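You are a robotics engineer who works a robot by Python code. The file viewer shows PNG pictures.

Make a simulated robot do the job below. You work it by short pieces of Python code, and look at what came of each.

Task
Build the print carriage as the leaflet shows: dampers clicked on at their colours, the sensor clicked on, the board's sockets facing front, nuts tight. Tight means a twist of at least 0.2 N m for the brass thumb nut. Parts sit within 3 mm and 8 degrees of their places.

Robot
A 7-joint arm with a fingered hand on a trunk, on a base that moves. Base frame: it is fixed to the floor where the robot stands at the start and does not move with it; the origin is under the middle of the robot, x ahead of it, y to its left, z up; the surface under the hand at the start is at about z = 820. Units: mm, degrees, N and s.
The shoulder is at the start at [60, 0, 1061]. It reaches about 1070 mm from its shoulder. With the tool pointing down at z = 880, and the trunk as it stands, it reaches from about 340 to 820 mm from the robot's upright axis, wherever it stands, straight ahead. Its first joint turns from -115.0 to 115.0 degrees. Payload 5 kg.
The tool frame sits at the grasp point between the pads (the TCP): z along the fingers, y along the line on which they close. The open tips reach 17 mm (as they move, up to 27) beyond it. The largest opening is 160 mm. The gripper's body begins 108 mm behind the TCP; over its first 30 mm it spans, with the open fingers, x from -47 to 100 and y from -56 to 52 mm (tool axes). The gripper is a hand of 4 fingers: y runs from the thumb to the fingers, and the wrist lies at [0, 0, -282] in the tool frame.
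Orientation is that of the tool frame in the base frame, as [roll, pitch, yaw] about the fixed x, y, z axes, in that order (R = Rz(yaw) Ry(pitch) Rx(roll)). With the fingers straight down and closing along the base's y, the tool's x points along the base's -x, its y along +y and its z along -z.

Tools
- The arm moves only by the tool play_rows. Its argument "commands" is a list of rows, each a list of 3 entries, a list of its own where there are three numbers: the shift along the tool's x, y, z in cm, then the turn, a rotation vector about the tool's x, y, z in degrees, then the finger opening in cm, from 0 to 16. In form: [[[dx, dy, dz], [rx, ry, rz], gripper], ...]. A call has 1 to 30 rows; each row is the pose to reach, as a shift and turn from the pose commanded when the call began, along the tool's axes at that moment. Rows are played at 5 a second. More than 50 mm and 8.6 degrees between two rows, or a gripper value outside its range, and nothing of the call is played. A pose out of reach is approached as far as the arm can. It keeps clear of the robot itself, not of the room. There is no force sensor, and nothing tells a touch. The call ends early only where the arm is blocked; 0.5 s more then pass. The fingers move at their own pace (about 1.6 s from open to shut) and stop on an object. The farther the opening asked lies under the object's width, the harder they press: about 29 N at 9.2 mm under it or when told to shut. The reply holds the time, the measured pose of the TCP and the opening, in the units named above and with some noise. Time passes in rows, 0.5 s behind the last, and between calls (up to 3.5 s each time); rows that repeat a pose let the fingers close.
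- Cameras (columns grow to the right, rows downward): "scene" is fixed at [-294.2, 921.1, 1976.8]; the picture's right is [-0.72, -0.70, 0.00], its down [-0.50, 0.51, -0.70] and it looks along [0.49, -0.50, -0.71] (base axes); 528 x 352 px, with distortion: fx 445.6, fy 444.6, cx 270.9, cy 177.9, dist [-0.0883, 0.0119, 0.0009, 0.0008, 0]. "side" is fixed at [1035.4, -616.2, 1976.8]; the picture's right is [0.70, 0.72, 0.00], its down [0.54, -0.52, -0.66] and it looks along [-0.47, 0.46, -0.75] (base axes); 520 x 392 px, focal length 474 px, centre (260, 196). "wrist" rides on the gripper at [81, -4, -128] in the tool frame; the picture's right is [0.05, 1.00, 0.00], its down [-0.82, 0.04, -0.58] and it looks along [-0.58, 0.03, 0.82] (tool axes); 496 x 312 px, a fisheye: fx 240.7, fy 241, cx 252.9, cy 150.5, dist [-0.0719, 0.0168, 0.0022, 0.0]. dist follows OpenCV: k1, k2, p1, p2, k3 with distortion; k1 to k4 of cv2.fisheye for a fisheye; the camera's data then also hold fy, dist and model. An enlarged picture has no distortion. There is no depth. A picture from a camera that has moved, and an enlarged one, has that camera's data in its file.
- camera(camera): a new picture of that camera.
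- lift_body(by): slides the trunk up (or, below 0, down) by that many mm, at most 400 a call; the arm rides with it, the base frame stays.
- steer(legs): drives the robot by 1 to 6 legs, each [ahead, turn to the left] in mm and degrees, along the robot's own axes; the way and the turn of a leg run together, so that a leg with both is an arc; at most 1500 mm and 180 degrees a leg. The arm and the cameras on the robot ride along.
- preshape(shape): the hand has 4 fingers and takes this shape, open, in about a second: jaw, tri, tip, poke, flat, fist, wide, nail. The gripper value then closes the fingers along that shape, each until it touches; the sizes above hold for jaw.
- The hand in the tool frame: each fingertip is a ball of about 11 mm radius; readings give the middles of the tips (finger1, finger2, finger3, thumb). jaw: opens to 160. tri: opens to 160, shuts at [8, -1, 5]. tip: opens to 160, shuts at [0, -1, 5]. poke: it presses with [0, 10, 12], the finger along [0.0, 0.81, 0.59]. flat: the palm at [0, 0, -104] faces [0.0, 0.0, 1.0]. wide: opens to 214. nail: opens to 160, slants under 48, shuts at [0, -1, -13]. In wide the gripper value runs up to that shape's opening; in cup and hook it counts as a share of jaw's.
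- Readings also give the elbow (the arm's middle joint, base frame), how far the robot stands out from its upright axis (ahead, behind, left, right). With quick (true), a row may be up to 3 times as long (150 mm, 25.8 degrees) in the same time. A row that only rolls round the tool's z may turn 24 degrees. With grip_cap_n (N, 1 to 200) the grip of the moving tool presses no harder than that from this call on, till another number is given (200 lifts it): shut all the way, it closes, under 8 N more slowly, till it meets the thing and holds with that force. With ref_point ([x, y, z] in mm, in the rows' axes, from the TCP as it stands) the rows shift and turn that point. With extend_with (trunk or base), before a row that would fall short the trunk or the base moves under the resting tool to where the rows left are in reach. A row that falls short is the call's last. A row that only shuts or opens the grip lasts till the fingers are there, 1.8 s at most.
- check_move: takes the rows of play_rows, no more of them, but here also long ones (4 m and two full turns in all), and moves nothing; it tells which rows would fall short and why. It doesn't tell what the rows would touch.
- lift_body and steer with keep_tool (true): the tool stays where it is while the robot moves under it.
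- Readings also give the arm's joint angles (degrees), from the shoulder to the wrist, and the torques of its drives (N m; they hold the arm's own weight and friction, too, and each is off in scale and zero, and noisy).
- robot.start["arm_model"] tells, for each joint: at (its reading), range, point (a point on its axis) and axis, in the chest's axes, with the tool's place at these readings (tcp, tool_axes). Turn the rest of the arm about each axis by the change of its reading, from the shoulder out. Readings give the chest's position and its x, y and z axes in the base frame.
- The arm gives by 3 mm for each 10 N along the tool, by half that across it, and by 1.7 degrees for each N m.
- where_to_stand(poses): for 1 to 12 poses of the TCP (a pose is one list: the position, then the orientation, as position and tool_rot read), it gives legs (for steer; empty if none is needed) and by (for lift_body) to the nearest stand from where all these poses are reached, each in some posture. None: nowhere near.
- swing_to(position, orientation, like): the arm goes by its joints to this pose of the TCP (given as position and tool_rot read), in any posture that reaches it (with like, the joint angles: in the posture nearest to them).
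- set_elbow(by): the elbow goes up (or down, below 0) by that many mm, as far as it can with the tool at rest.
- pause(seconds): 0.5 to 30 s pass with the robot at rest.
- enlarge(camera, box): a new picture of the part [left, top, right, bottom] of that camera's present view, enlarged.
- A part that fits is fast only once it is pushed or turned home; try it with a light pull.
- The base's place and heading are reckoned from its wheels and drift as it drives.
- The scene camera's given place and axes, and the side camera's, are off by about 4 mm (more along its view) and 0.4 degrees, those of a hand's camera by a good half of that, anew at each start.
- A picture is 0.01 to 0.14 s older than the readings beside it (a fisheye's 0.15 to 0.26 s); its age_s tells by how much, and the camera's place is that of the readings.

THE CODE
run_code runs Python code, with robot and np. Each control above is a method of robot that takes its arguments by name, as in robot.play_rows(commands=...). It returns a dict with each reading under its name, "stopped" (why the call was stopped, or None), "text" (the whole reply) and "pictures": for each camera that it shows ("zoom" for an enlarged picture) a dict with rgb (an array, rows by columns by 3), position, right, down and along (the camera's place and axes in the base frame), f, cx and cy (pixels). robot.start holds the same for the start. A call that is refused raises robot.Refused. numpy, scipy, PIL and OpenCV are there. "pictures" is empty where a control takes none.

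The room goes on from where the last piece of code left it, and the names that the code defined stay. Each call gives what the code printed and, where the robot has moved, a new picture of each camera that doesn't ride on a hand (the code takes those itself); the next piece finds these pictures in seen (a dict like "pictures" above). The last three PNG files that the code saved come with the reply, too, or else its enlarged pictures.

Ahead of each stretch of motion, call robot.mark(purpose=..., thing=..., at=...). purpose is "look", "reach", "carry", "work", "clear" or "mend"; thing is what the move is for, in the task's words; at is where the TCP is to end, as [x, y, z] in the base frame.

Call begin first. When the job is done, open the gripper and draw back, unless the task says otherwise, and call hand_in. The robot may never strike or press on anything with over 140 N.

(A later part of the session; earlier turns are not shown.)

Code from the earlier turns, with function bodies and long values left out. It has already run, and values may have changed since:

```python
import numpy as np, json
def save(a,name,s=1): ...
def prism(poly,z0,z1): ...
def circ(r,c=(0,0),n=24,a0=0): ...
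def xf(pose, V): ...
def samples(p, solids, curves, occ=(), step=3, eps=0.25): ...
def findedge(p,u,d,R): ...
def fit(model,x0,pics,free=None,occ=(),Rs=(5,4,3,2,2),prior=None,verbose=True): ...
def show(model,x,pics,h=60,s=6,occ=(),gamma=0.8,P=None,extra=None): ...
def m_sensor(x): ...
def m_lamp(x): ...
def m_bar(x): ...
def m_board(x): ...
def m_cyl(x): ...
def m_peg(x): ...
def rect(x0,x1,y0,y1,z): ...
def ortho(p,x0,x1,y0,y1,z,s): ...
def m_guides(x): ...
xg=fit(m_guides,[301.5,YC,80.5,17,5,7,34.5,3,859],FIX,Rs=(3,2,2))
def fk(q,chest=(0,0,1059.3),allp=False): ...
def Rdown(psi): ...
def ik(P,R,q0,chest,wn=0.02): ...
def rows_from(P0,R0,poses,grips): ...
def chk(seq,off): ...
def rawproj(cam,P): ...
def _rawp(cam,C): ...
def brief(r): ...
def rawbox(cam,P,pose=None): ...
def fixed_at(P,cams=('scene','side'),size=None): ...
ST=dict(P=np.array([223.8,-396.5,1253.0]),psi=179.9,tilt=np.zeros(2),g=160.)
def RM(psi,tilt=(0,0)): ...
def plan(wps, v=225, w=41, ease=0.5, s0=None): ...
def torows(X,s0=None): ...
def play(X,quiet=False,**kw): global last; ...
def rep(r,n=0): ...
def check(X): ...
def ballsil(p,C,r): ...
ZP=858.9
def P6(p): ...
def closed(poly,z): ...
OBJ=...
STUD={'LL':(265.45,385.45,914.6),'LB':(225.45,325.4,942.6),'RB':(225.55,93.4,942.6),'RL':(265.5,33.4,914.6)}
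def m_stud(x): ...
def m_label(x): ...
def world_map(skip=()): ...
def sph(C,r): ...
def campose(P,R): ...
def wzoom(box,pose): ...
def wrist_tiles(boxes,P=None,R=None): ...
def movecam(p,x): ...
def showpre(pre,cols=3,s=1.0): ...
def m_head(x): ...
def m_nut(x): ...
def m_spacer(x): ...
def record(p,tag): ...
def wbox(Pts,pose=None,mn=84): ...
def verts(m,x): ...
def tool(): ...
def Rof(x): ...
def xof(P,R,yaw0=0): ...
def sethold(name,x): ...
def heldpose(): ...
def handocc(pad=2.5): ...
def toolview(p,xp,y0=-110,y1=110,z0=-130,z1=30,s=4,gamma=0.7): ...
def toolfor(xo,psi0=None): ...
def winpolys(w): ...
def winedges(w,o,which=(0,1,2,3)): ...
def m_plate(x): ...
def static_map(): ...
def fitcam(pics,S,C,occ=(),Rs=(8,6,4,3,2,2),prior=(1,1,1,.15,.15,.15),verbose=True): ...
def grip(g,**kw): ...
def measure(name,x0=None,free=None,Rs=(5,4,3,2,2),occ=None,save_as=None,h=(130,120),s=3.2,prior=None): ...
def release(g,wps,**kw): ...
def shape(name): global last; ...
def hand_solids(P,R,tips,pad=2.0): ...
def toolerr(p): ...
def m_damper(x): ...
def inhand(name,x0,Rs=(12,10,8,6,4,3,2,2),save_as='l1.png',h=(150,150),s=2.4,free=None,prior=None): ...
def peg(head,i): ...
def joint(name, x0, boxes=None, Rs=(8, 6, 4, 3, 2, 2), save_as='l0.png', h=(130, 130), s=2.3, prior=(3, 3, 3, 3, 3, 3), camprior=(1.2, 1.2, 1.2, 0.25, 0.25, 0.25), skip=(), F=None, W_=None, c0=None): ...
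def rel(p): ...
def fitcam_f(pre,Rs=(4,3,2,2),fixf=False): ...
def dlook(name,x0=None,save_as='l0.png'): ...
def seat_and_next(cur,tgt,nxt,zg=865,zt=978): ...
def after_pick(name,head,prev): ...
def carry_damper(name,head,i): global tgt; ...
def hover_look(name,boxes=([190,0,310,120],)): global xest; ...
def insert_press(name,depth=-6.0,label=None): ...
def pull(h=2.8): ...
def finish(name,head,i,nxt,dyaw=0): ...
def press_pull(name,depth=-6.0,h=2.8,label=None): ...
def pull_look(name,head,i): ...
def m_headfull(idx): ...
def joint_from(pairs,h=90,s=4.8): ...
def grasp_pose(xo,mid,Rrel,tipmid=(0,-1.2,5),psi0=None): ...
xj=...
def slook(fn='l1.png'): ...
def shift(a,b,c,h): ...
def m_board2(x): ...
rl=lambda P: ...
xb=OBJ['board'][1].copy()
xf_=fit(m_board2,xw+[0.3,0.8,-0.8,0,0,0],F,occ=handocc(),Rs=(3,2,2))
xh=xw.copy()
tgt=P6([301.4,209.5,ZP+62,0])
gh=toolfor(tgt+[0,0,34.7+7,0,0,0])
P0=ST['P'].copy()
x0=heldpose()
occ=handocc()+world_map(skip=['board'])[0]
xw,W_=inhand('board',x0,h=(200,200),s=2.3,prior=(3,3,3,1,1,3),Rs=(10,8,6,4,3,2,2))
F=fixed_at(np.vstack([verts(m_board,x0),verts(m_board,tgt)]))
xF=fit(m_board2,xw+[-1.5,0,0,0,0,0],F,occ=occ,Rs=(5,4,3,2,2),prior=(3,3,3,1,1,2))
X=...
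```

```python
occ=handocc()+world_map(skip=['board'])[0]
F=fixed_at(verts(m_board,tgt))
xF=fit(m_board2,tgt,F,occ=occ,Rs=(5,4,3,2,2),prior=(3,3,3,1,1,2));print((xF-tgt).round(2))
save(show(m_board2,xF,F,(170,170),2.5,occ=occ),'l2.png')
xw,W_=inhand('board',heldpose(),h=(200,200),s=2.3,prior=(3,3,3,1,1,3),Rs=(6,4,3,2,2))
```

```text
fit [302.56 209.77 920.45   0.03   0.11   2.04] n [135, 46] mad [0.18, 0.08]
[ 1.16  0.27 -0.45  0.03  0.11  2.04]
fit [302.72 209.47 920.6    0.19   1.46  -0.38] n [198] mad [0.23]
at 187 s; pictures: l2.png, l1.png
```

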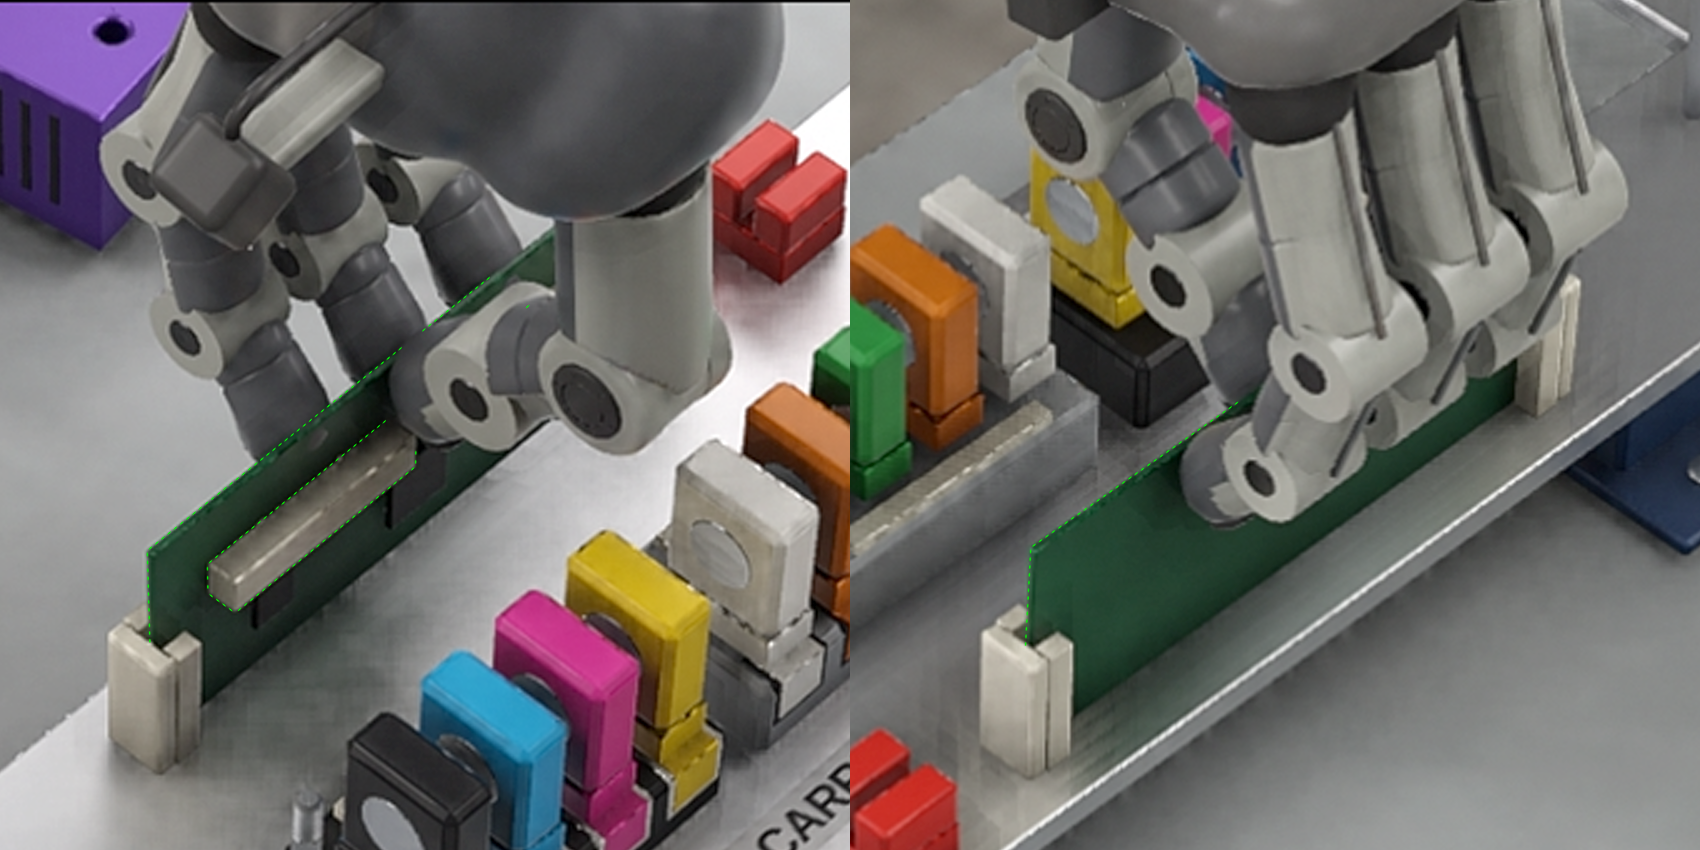

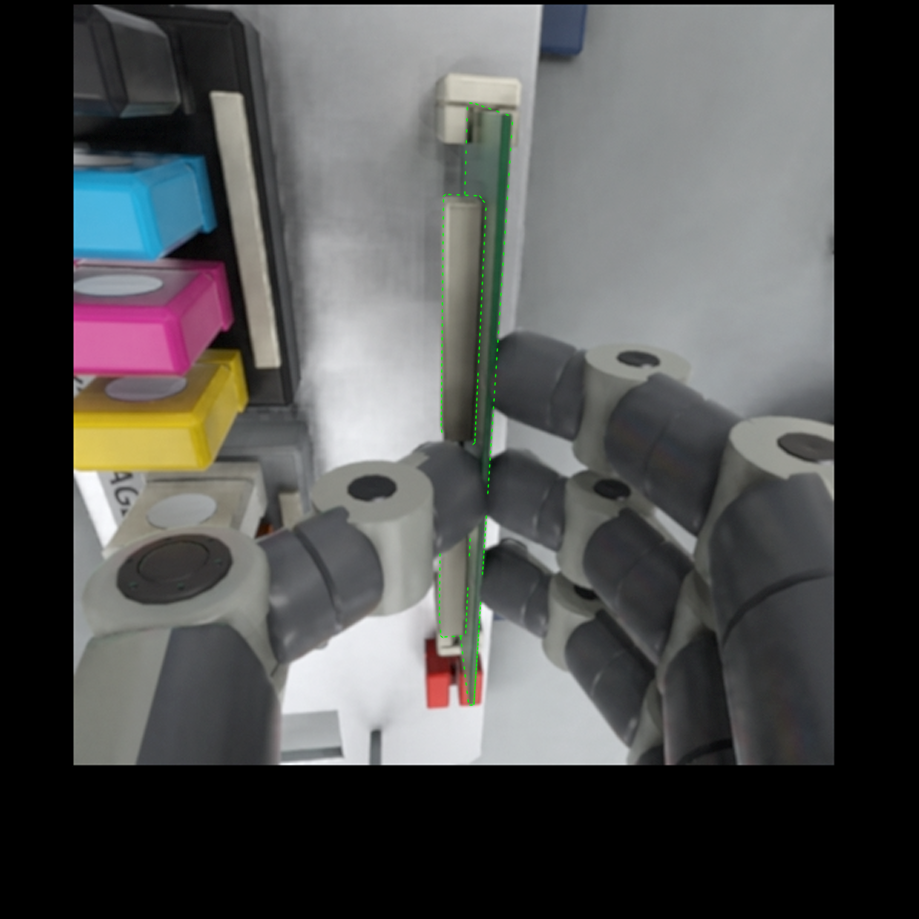

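```python
OBJ['board']=(m_board2,P6([301.4,209.6,920.6,0]))
for n in('sp1','sp2'): OBJ[n]=(m_spacer,measure(n,free=[0,1,2],Rs=(3,2,2)))
def tiltfor(psi,a):
    # lean the hand by a degrees about its own x axis (finger side up)
    u=np.array([np.cos(np.radians(psi)),np.sin(np.radians(psi))]);return -a*u
def spgrasp(n,psi): return grasp_pose(OBJ[n][1],(0,0,65.5-8),RM(psi,tiltfor(psi,3.5)),psi0=psi)
gs=spgrasp('sp1',75);print(gs)
P0=ST['P'].copy();hov=gs['P']+[0,0,60]
X=release(22,[dict(P=P0+[0,0,20],v=100),dict(P=P0+[0,0,62],r=35),dict(P=hov+[-15,45,26],psi=gs['psi'],tilt=gs['tilt'],r=50),dict(P=hov)])
print(X.round(1))
if check(X):
    robot.mark(purpose='clear',thing='board',at=rl(P0));play(X[:1])
    robot.mark(purpose='reach',thing='spacer',at=rl(gs['P']));play(X[1:]);shape('tip')
```

```text
fit [ 416.39 -151.96  830.29    0.      0.      0.  ] n [86, 86] mad [0.09, 0.09]
fit [ 416.14 -221.97  830.22    0.      0.      0.  ] n [86, 86] mad [0.09, 0.09]
{'P': array([ 417.2563389 , -152.18628203,  892.85458685]), 'psi': np.float64(75.0), 'tilt': array([-0.90586666, -3.38074039])}
[[ 302.5  209.9  916.5   90.4    0.1   -8.    22. ]
 [ 302.5  209.9  920.3   90.4    0.1   -8.    22. ]
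 [ 302.5  209.9  931.8   90.4    0.1   -8.    22. ]
 [ 304.2  204.5  966.    90.2    0.1   -7.9   22. ]
 [ 316.2  166.4  978.6   88.3   -0.    -7.3   22. ]
 [ 329.4  124.6  978.6   86.3   -0.1   -6.7   22. ]
 [ 342.5   82.7  978.7   84.2   -0.3   -6.1   22. ]
 [ 355.7   40.8  978.7   82.2   -0.4   -5.5   22. ]
 [ 368.9   -1.1  978.7   80.2   -0.6   -4.9   22. ]
 [ 382.1  -42.9  978.8   78.1   -0.7   -4.3   22. ]
 [ 395.3  -84.7  977.1   76.2   -0.8   -3.7   22. ]
 [ 407.5 -122.7  967.3   75.2   -0.9   -3.4   22. ]
 [ 414.9 -145.   956.9   75.    -0.9   -3.4   22. ]
 [ 417.3 -152.2  952.9   75.    -0.9   -3.4   22. ]]
14 every row is in reach
rows 1 t 188.1 cmd [302.5 209.9 916.5] psi 90.4 g 22.0 | read-cmd [-0.5  1.8  2. ] rot [0.13 0.07 0.15] grip 22.3
  tips [[29.7, 20.6, 6.0], [0.2, 21.0, 6.0], [-30.1, 21.7, 6.2], [-0.1, -22.3, 3.5]] 
  q [7.0, 20.8, 43.7, 132.1, -46.7, 35.9, 56.2] tau [0.35, -15.44, 2.57, -7.5, -0.15, -0.19, -0.12] cz 1145.7
rows 13 t 191.1 cmd [ 417.3 -152.2  952.9] psi 75.0 g 22.0 | read-cmd [ 0.7  1.4 -0.5] rot [0.24 0.14 0.3 ] grip 23.0
  tips [[29.7, 20.6, 6.0], [0.2, 21.0, 6.0], [-30.1, 21.7, 6.2], [0.0, -24.2, 3.9]] 
  q [47.9, 26.5, 36.1, 113.4, -35.5, 50.5, 2.2] tau [0.05, -20.78, 2.94, -8.72, -0.11, -0.25, -0.06] cz 1145.3
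rows 0 t 192.0 cmd [ 417.3 -152.2  952.9] psi 75.0 g 160.0 | read-cmd [ 0.5  1.7 -0.1] rot [0.03 0.1  0.3 ] grip 160.0
  tips [[30.3, 113.4, -5.6], [-0.2, 88.4, 7.4], [-29.6, 113.9, -7.0], [0.6, -87.7, 5.7]] 
  q [47.9, 26.4, 36.0, 113.6, -35.6, 50.4, 2.3] tau [0.33, -20.41, 3.44, -8.99, -0.04, -0.25, -0.12] cz 1145.3
at 192 s; pictures: scene, side, 550_zoom.png, 551_zoom.png, 552_zoom.png
```

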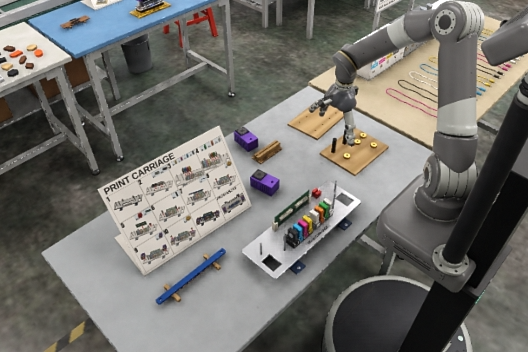

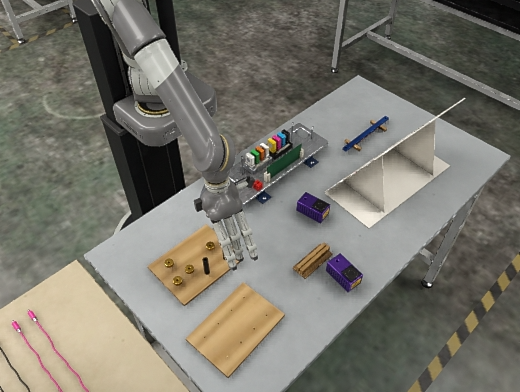

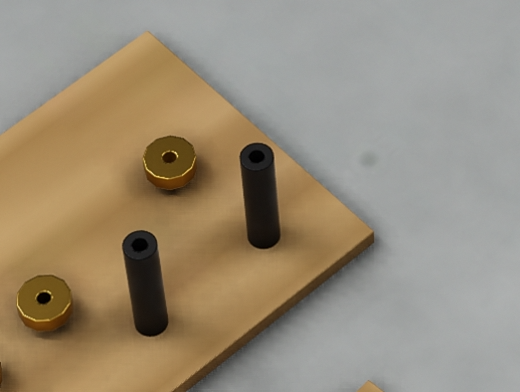

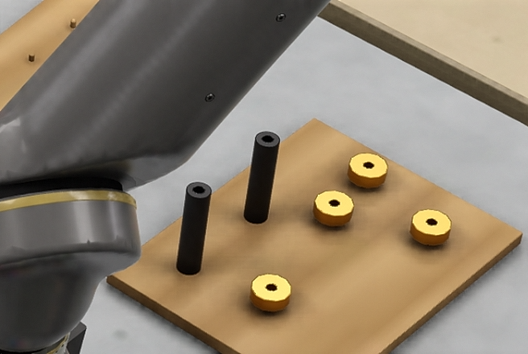

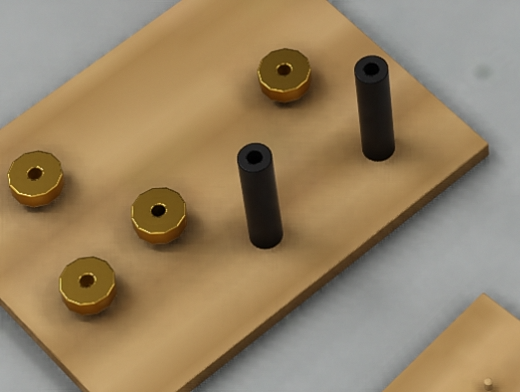

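```python
xbd=measure('board',save_as='l0.png',h=(170,170),s=2.4,prior=(3,3,3,1,1,2))
xs=OBJ['sp1'][1].copy()
xw,W_=inhand('sp1',xs,h=(170,170),s=2.6,free=[0,1,2],Rs=(10,8,6,4,3,2,2),prior=(3,3,1,1,1,1))
print('wrist - fixed',(xw-xs).round(2))
```

```text
fit [301.01 209.65 920.56  -0.01   0.05   0.77] n [256, 107] mad [0.17, 0.08]
fit [ 415.08 -151.43  830.87    0.      0.      0.  ] n [129] mad [0.12]
wrist - fixed [-1.32  0.53  0.57  0.    0.    0.  ]
at 192 s; pictures: l0.png, l1.png
```

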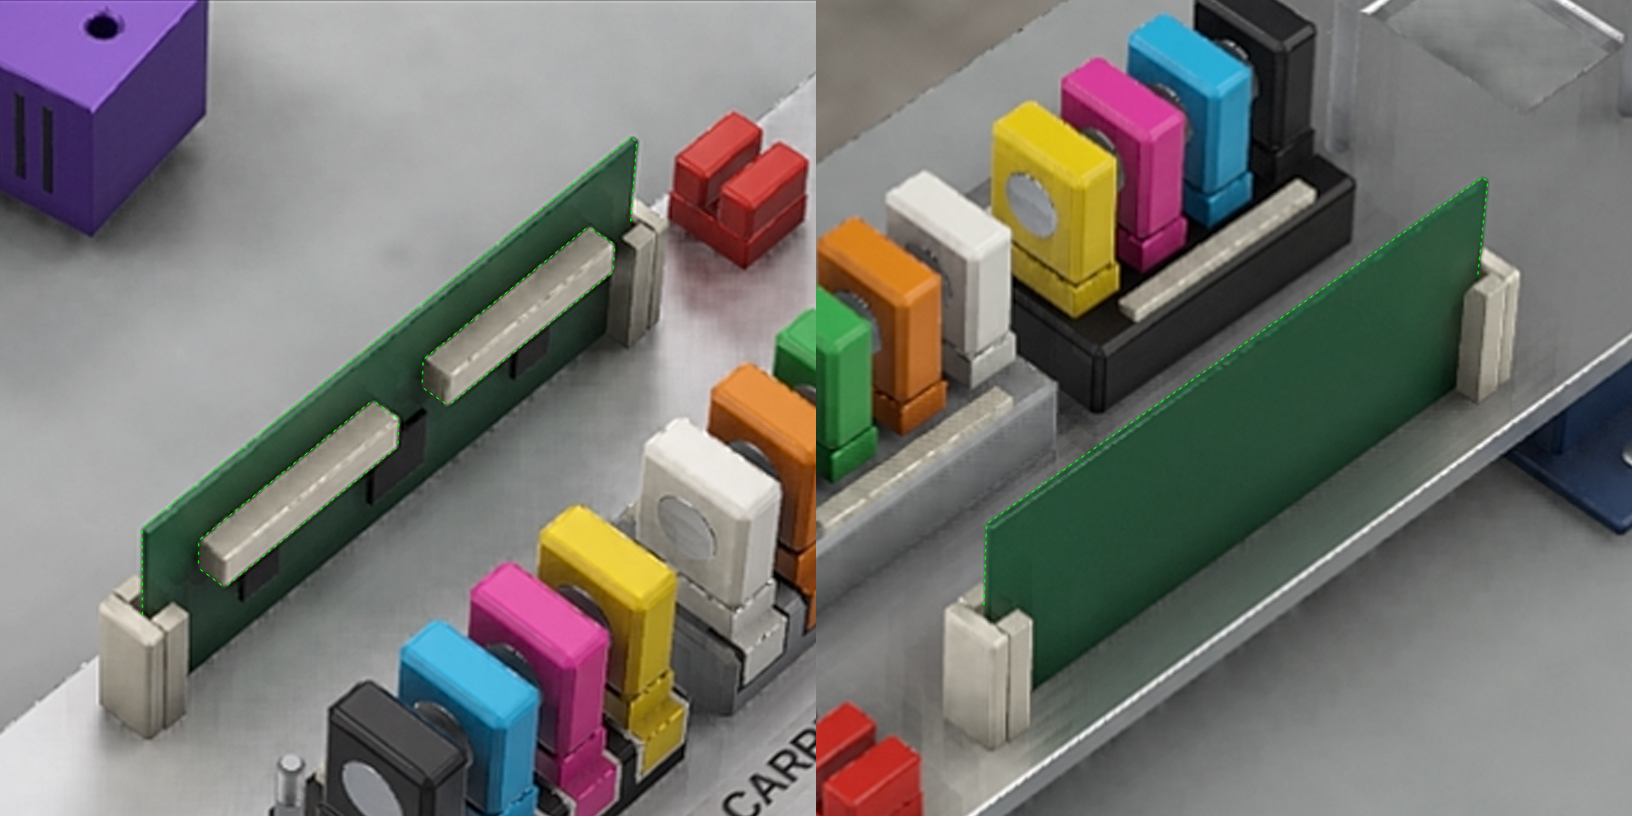

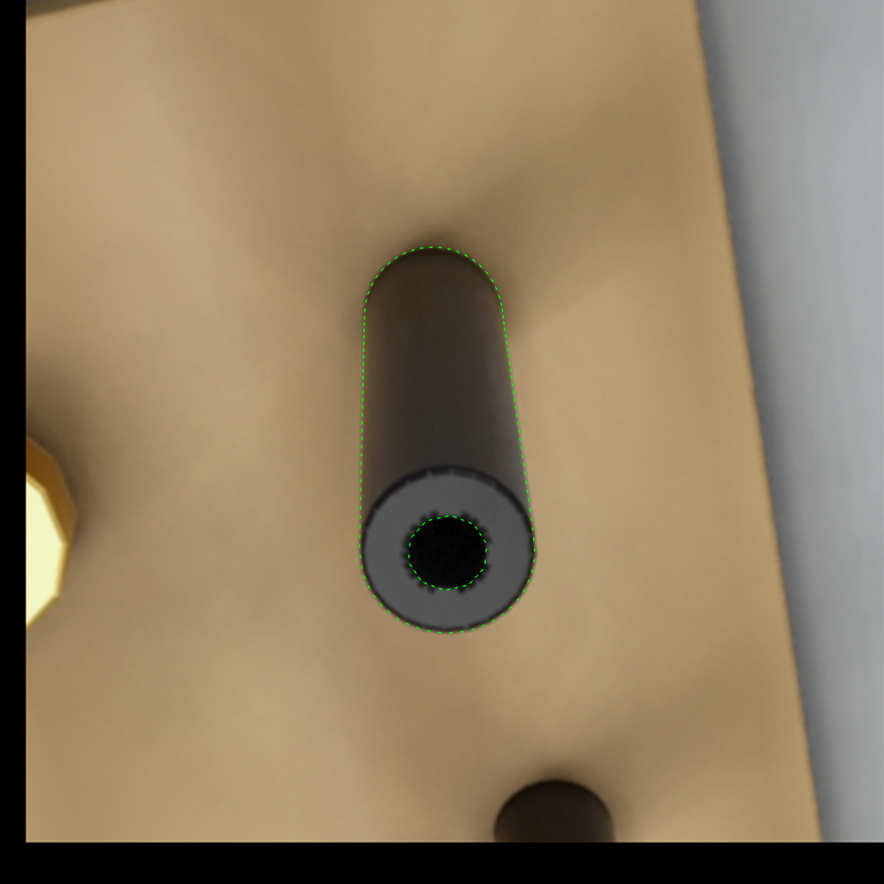

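```python
OBJ['board']=(m_board2,xbd)
def spdown(n,xw,psi):
    xs=OBJ[n][1];xa=xs.copy();xa[:2]=xw[:2]
    g=grasp_pose(xa,(0,0,65.5-8),RM(psi,tiltfor(psi,3.5)),psi0=psi)
    W=[dict(g,P=g['P']+[0,0,26],g=28,r=3)] if ST['g']>40 else []
    X=plan(W+[dict(g,g=28,v=50)],ease=0.3)
    if check(X): play(X)
spdown('sp1',xw,75)
```

```text
11 every row is in reach
rows 11 t 194.7 cmd [ 415.9 -151.7  892.9] psi 75.0 g 28.0 | read-cmd [0.2 0.6 0.9] rot [0.03 0.1  0.3 ] grip 35.7
  tips [[29.9, 120.8, -11.0], [-0.3, 24.7, 6.0], [-30.8, 123.5, -14.8], [0.6, -35.3, 3.4]] 
  q [44.0, 32.2, 31.4, 115.1, -38.5, 42.2, 8.9] tau [-0.18, -21.89, 3.06, -7.48, -0.1, -0.29, -0.06] cz 1145.3
at 195 s; pictures: scene, side
```

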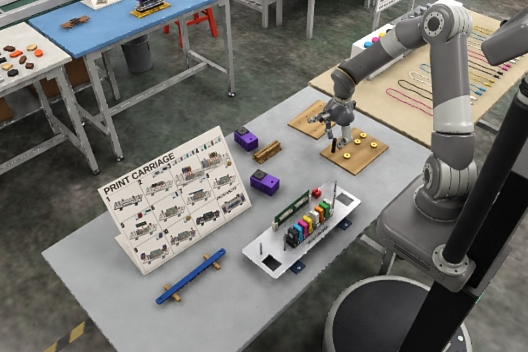

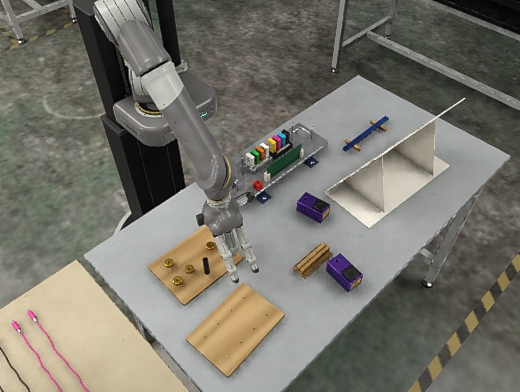

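```python
xw,W_=inhand('sp1',xw,h=(170,170),s=2.6,free=[0,1,2],Rs=(10,8,6,4,3,2,2),prior=(3,3,1,1,1,1))
P,R=tool();print('spacer grip point in tool',(R.T@(xw[:3]+[0,0,57.5]-P)).round(2))
save(toolview(wrist_tiles([[170,70,320,220]])[0],0,-60,60,-50,30,6),'l0.png')
```

```text
fit [ 415.49 -151.36  830.38    0.      0.      0.  ] n [208] mad [0.18]
spacer grip point in tool [ 0.17 -0.82  4.94]
at 195 s; pictures: l1.png, l0.png
```

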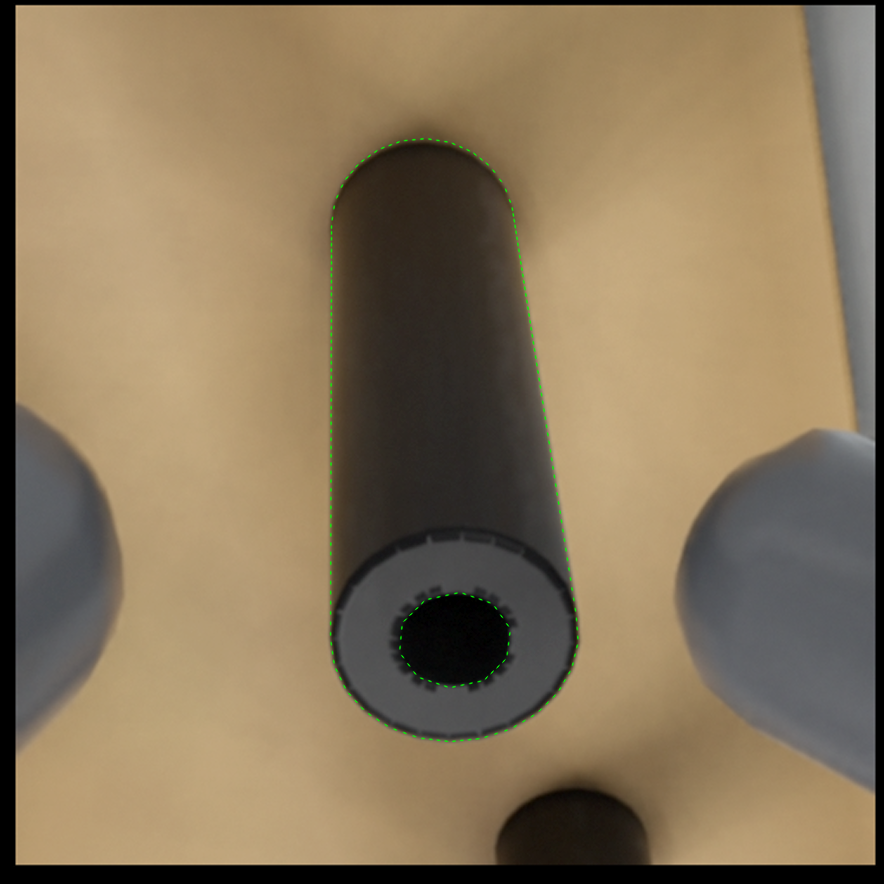

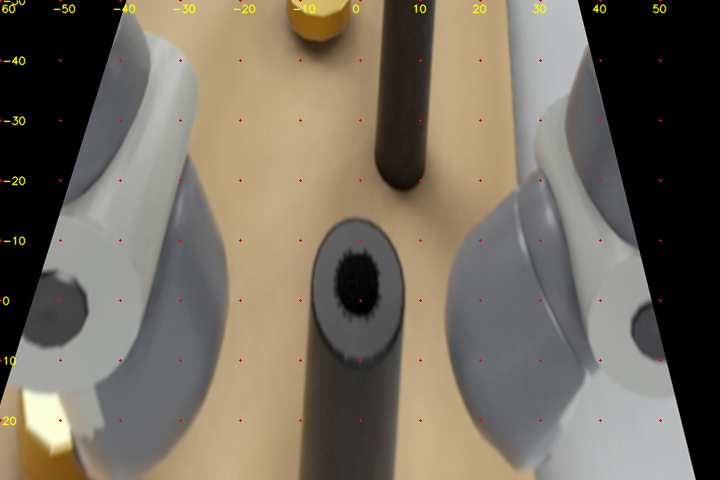

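```python
def gripseq(gs,**kw): return play(np.array([np.r_[ST['P'],ST['psi'],ST['tilt'],g] for g in gs]),**kw)
gripseq([20,7])
```

```text
rows 2 t 196.6 cmd [ 415.9 -151.7  892.9] psi 75.0 g 7.0 | read-cmd [0.1 0.7 0.8] rot [0.03 0.1  0.3 ] grip 16.1
  tips [[30.4, 109.7, -2.7], [0.0, 12.1, 3.9], [-29.9, 108.3, -3.6], [-0.5, -18.2, 2.9]] 
  q [43.9, 32.1, 31.4, 115.2, -38.5, 42.2, 8.9] tau [0.29, -21.92, 3.34, -7.8, -0.06, -0.16, -0.13] cz 1145.3
at 197 s; pictures: scene, side
```

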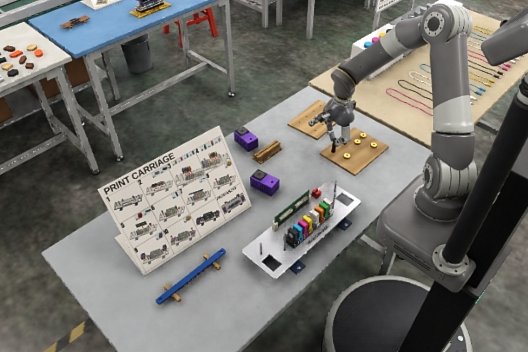

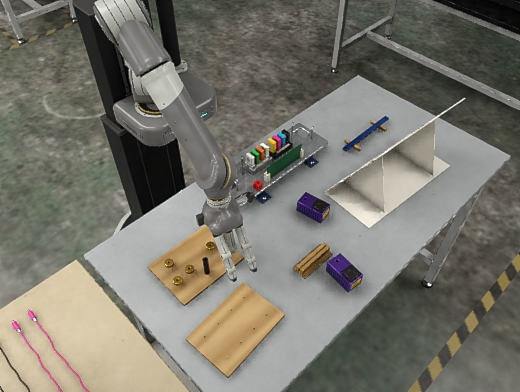

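```python
FR=[0,1,2,4,5]
xw2,W_=inhand('sp1',xw+[0,0,1,0,0,0],h=(170,170),s=2.6,free=FR,Rs=(14,10,8,6,4,3,2,2),prior=(3,3,1,1,3,3))
xF=measure('sp1',x0=OBJ['sp1'][1]+[0,0,1,0,0,0],free=FR,save_as='l0.png',h=(70,80),s=5)
print((xw2-xw).round(2),(xF-OBJ['sp1'][1]).round(2))
```

```text
fit [ 415.19 -151.7   832.45    0.     -1.67   -1.65] n [150] mad [0.18]
fit [ 419.19 -156.81  828.84    0.     -2.89   -2.81] n [41] mad [0.06]
[-0.3  -0.34  2.07  0.   -1.67 -1.65] [ 2.79 -4.86 -1.45  0.   -2.89 -2.81]
at 197 s; pictures: l1.png, l0.png
```

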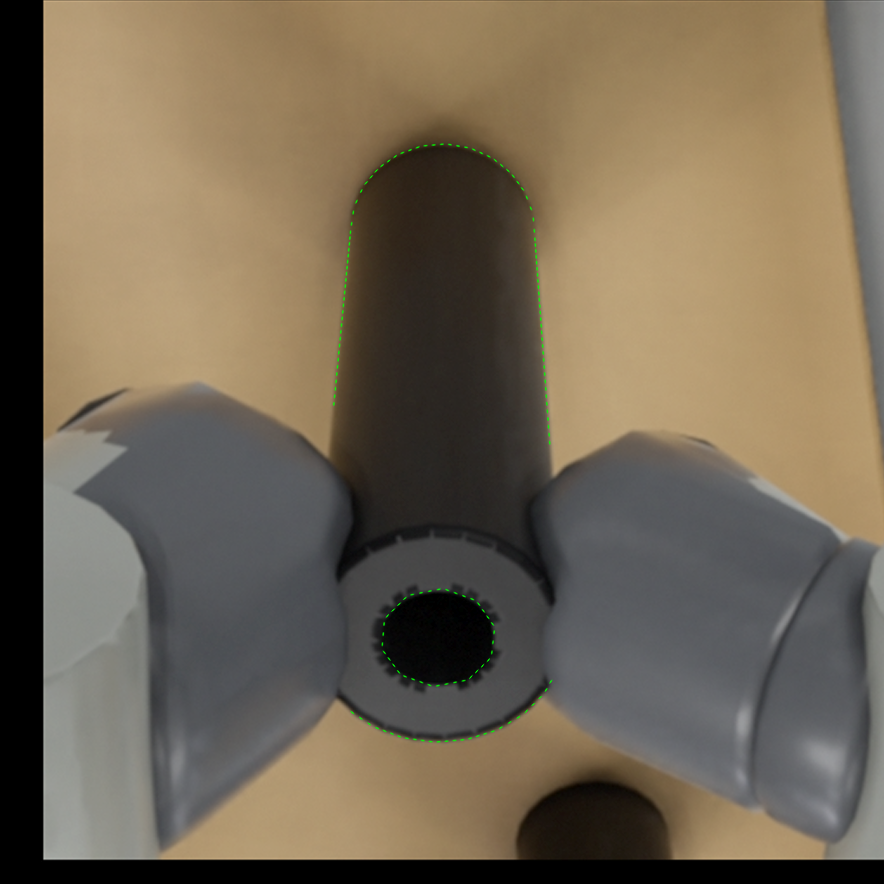

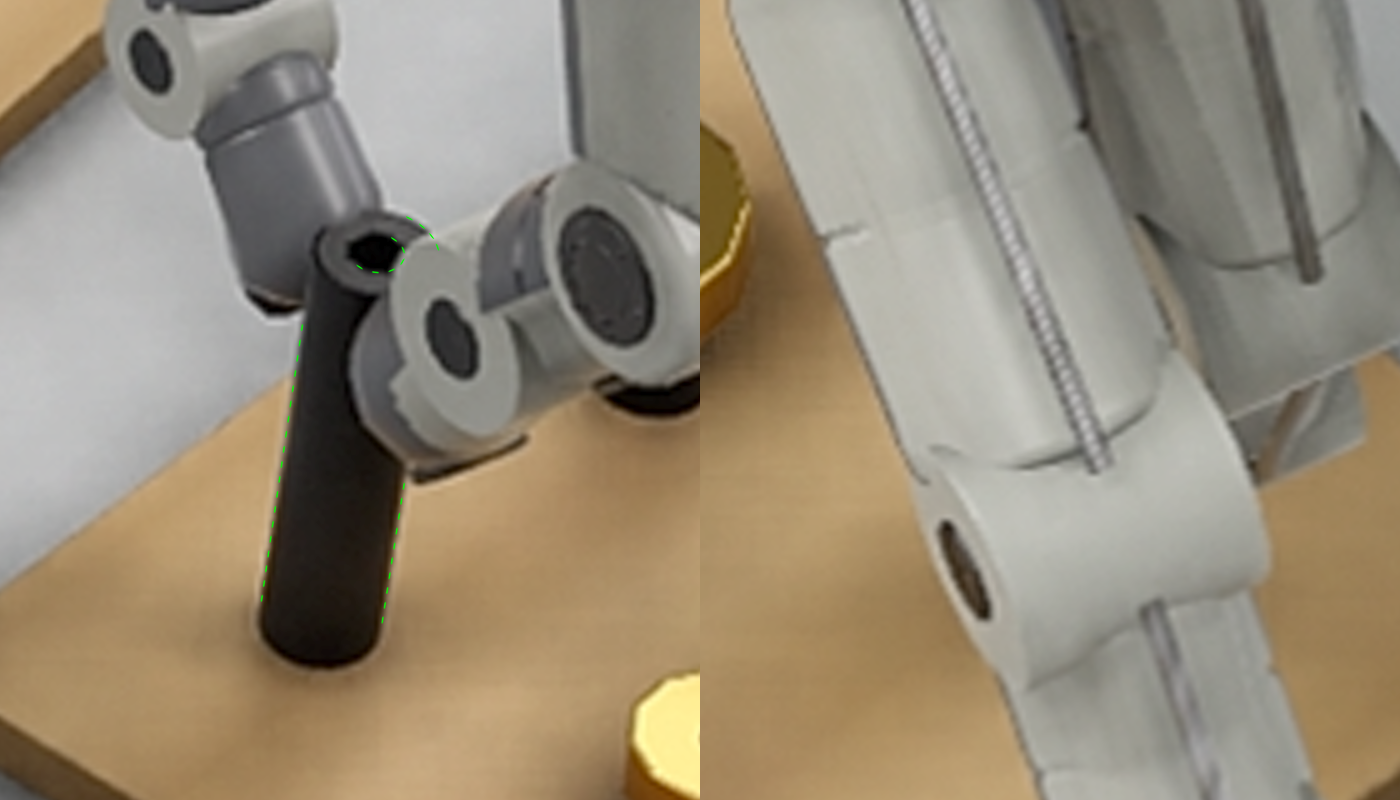

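```python
def spcarry(n,xh,stud,psi,via=None):
    global tgt
    xh=xh.copy();xh[3]=0;sethold(n,xh)
    tgt=P6([STUD[stud][0],STUD[stud][1],ZP,psi-ST['psi']])
    gh=toolfor(tgt+[0,0,942.6+7-ZP,0,0,0]);P0=ST['P'].copy()
    d=gh['P']-P0;d[2]=0;u=d/np.linalg.norm(d)
    X=plan([dict(P=P0+[0,0,22],v=70),dict(P=P0+[0,0,70],r=35)]+(via or [])+[dict(gh,P=gh['P']-u*45+[0,0,22],r=40),dict(gh,v=110)],v=210)
    print(X.round(1))
    if check(X):
        robot.mark(purpose='carry',thing='spacer',at=rl(toolfor(tgt)['P']));play(X)
xh=xw2.copy();top=xf(xh,[0,0,57.5]);xh[4:6]*=0.5;xh[:3]+=top-xf(xh,[0,0,57.5])
spcarry('sp1',xh,'RB',75)
```

```text
[[ 415.9 -151.7  895.4   75.    -0.9   -3.4    7. ]
 [ 415.9 -151.7  903.2   75.    -0.9   -3.4    7. ]
 [ 415.9 -151.7  917.4   75.    -0.9   -3.4    7. ]
 [ 410.9 -145.1  956.1   75.    -0.9   -3.4    7. ]
 [ 389.5 -117.4  974.3   75.    -0.8   -3.2    7. ]
 [ 365.6  -86.5  984.5   75.    -0.6   -3.1    7. ]
 [ 341.8  -55.6  994.8   75.    -0.5   -3.     7. ]
 [ 317.9  -24.7 1005.1   75.    -0.4   -2.9    7. ]
 [ 294.1    6.2 1015.4   75.    -0.3   -2.8    7. ]
 [ 270.5   36.6 1024.6   75.    -0.2   -2.6    7. ]
 [ 250.8   62.2 1023.9   75.    -0.1   -2.6    7. ]
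 [ 237.1   80.  1017.1   75.    -0.1   -2.6    7. ]
 [ 230.2   88.8 1011.8   75.    -0.1   -2.6    7. ]
 [ 228.    91.7 1010.    75.    -0.1   -2.6    7. ]]
14 every row is in reach
rows 14 t 199.8 cmd [ 228.    91.7 1010. ] psi 75.0 g 7.0 | read-cmd [0.5 1.2 0.3] rot [0.13 0.06 0.21] grip 16.0
  tips [[29.4, 95.7, 3.7], [0.0, 12.1, 3.9], [-30.3, 94.9, 4.0], [-0.6, -18.7, 2.2]] 
  q [32.9, -13.7, 47.1, 142.4, -0.7, 52.9, 5.1] tau [0.51, -2.54, -3.1, -9.95, 0.07, -0.1, -0.1] cz 1145.3
at 200 s; pictures: scene, side
```

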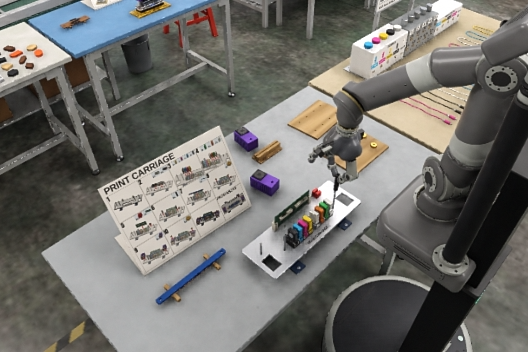

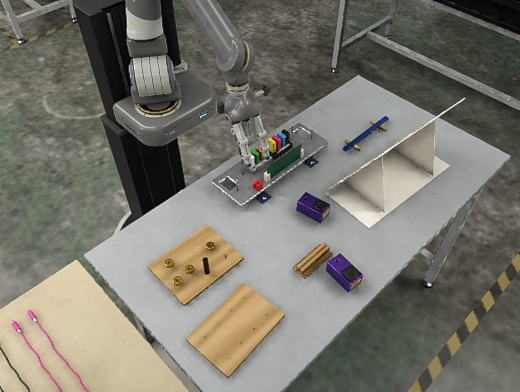

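```python
def splook(n,Rs=(14,10,8,6,4,3,2,2)):
    global xw,xF,xj
    x0=heldpose();print('cmd',x0.round(2))
    xw,W_=inhand(n,x0,h=(170,170),s=2.6,free=FR,Rs=Rs,prior=(3,3,1,1,3,3))
    occ=handocc()+world_map(skip=[n])[0]
    F=fixed_at(np.vstack([verts(m_spacer,xw),xw[:3]-[0,0,25]]))
    xF=fit(m_spacer,xw,F,free=FR,occ=occ,Rs=(6,5,4,3,2,2),prior=(3,3,3,1,1,1))
    st=[v for v in STUD.values() if np.hypot(*(np.array(v[:2])-tgt[:2]))<5][0]
    save(show(m_spacer,xF,F,(70,90),5,occ=occ,P=xF[:3]+[0,0,15],extra=[closed(circ(3,st[:2],12),st[2]-1)]),'l0.png')
    print('wrist err',(xw-tgt).round(2),'\nfixed err',(xF-tgt).round(2))
splook('sp1')
```

```text
cmd [225.55  93.4  949.6    0.     0.     0.  ]
fit [225.96  92.65 949.27   0.    -0.53  -0.4 ] n [144] mad [0.21]
fit [225.73  92.16 950.4    0.    -0.5   -0.84] n [71, 11] mad [0.09, 0.33]
wrist err [ 0.41 -0.75 90.37  0.   -0.53 -0.4 ] 
fixed err [ 0.18 -1.24 91.5   0.   -0.5  -0.84]
at 200 s; pictures: l1.png, l0.png
```

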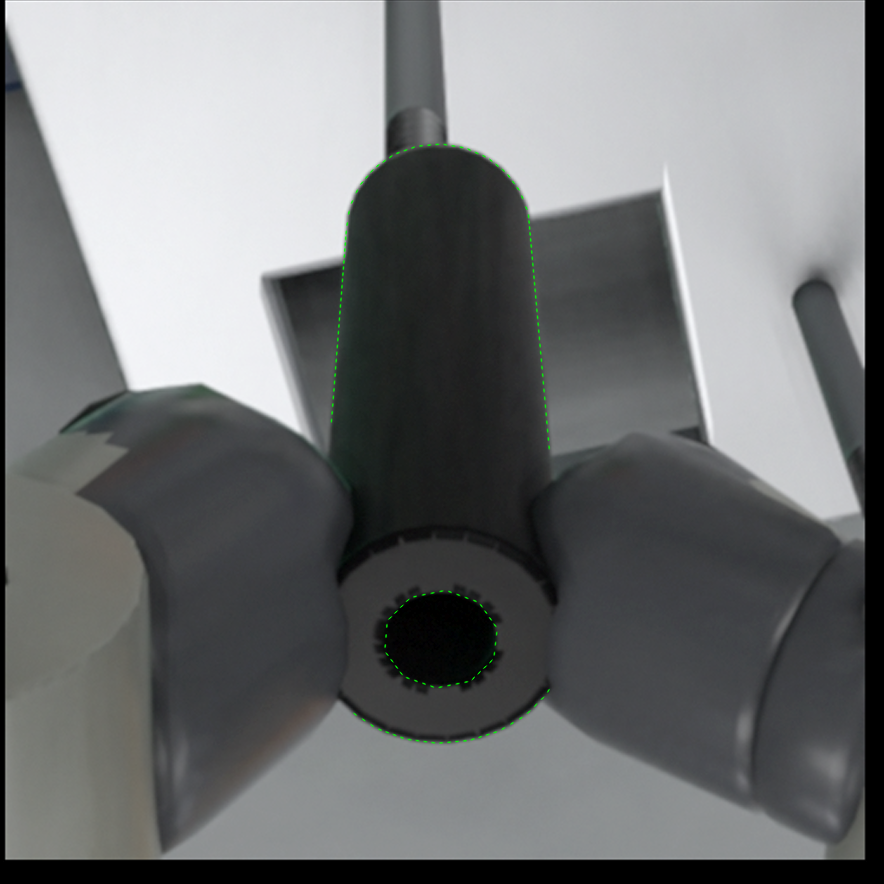

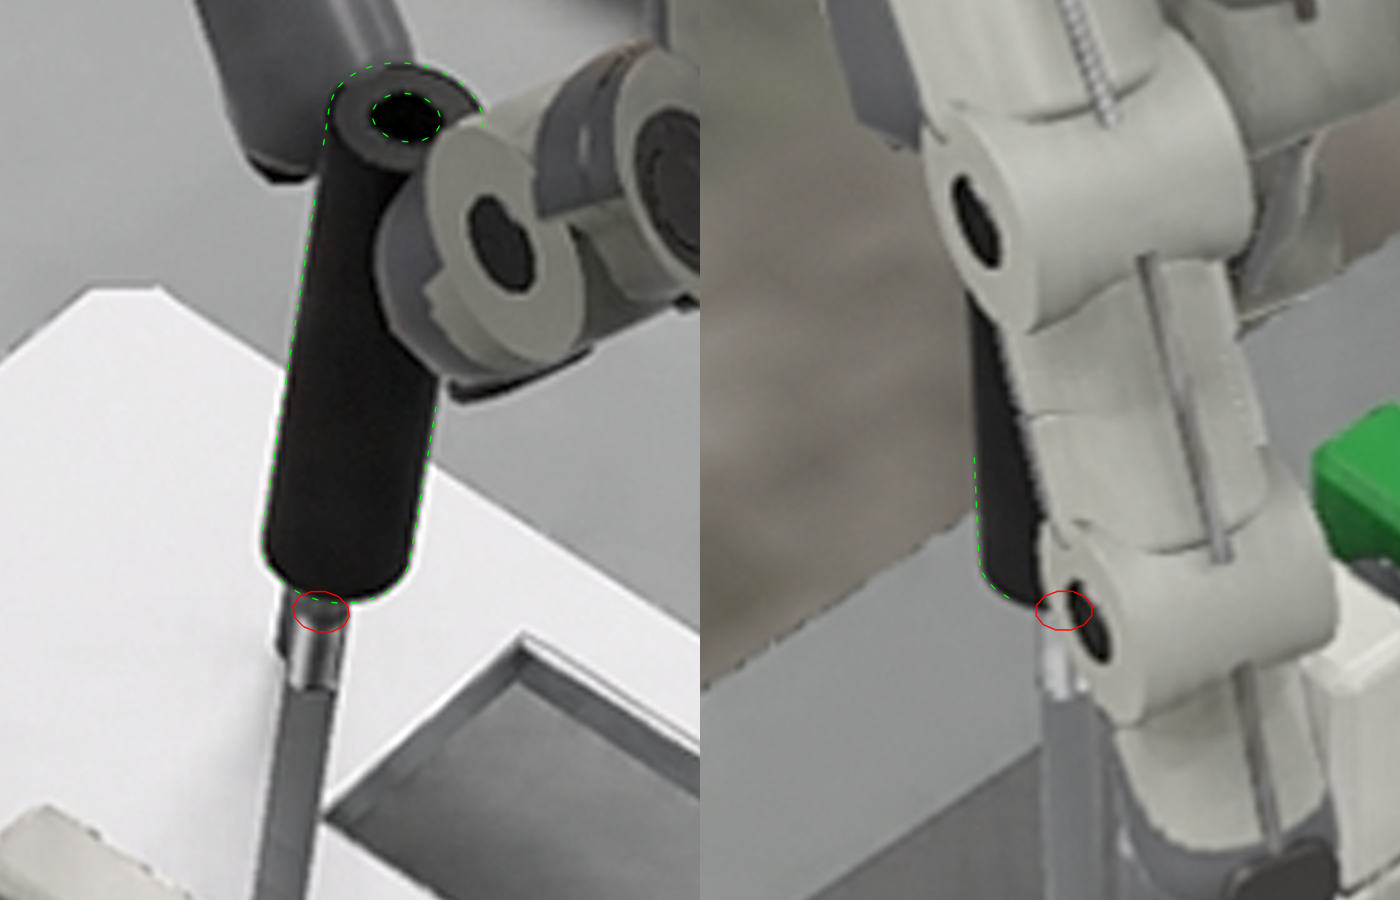

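```python
def spjoint(n,stud):
    global xj
    s=np.array(STUD[stud]);V=verts(m_spacer,xw)
    W_=wrist_tiles([wbox(np.vstack([V,s-[0,0,40]]),mn=100),wbox(np.array([s,s-[0,0,83]]),mn=84),[190,0,310,120]])
    F=fixed_at(np.vstack([V,s-[0,0,25]]))
    xj,c,Wc,F=joint(n,xw,W_=W_,F=F,c0=[0,0.3,1,0,0,0],camprior=(1.2,1.2,1.2,.2,.2,.2),prior=(3,3,3,.01,2,2),save_as='l0.png',Rs=(10,8,6,4,3,2,2))
    print('joint err',(xj-tgt).round(2))
    ms=lambda x:([prism(circ(2.5,x[:2],12),x[2]-45,x[2]-10.5),prism(circ(3,x[:2],12),x[2]-10,x[2]-1)],[])
    occ=handocc()+m_spacer(xj)[0]
    for nm,pp in(('wrist',Wc[:1]),('scene',F[:1]),('side',F[1:]),('all',Wc[:1]+F)):
        if len(pp):
            try: print(nm,(fit(ms,s,pp,free=[0,1],occ=occ,Rs=(4,3,2,2),prior=(1,1,1),verbose=False)-s).round(2))
            except Exception as e: print(nm,e)
spjoint('sp1','RB')
```

```text
joint [227.18  90.32 947.2    0.     0.64  -0.54] cam [ 2.25  0.62  2.53 -0.31  0.2   0.13] n [111, 59, 8, 203, 422, 1089] mad [0.4, 0.34, 1.43, 0.16, 0.37, 0.38]
joint err [ 1.63 -3.08 88.3   0.    0.64 -0.54]
wrist [0.78 0.25 0.  ]
scene [-0.65  0.23  0.  ]
side [-0.71 -0.26  0.  ]
all [-0.21 -0.49  0.  ]
at 200 s; pictures: l0.png
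```

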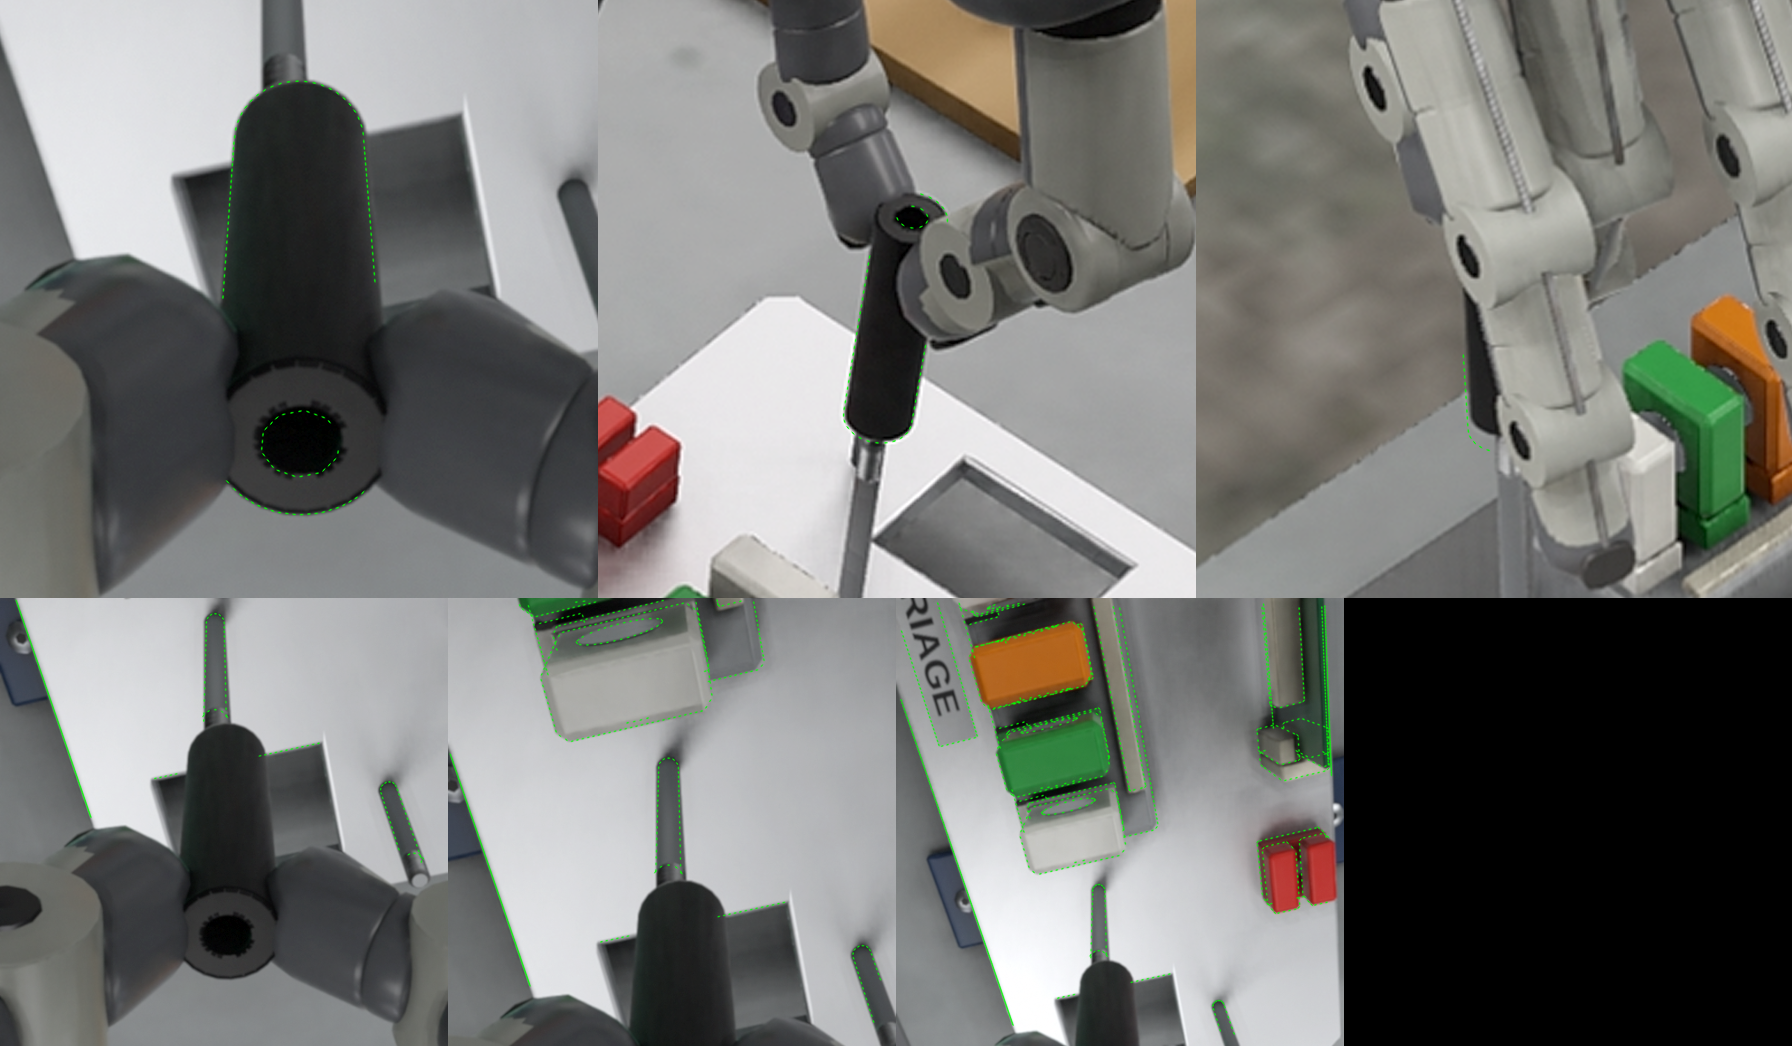

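```python
def settle(t=0.5):
    global last
    last=robot.pause(seconds=t);rep(last)
settle()
splook('sp1');spjoint('sp1','RB')
```

```text
rows 0 t 200.3 cmd [ 228.    91.7 1010. ] psi 75.0 g 7.0 | read-cmd [0.6 1.2 0.4] rot [0.13 0.06 0.31] grip 16.0
  tips [[29.4, 95.7, 3.7], [0.0, 12.1, 3.9], [-30.3, 94.9, 4.0], [-0.6, -18.7, 2.2]] 
  q [33.0, -13.6, 47.1, 142.3, -0.6, 53.0, 4.9] tau [0.37, -2.58, -2.6, -9.58, 0.0, -0.17, -0.12] cz 1145.4
cmd [225.55  93.4  949.6    0.     0.     0.  ]
fit [225.96  92.62 949.18   0.    -0.51  -0.41] n [146] mad [0.21]
fit [225.83  92.25 950.45   0.    -0.42  -0.73] n [69, 10] mad [0.1, 0.35]
wrist err [ 0.41 -0.78 90.28  0.   -0.51 -0.41] 
fixed err [ 0.28 -1.15 91.55  0.   -0.42 -0.73]
joint [226.4   91.43 948.3   -0.     0.45  -0.05] cam [ 2.33  0.06  2.19 -0.01  0.52  0.11] n [120, 62, 8, 204, 424, 1079] mad [0.3, 0.28, 0.93, 0.12, 0.36, 0.38]
joint err [ 0.85 -1.97 89.4  -0.    0.45 -0.05]
wrist [0.78 0.07 0.  ]
scene [-0.42 -0.15  0.  ]
side [-0.71 -0.25  0.  ]
all [-0.25 -0.46  0.  ]
at 200 s; pictures: scene, side, l1.png, l0.png
```

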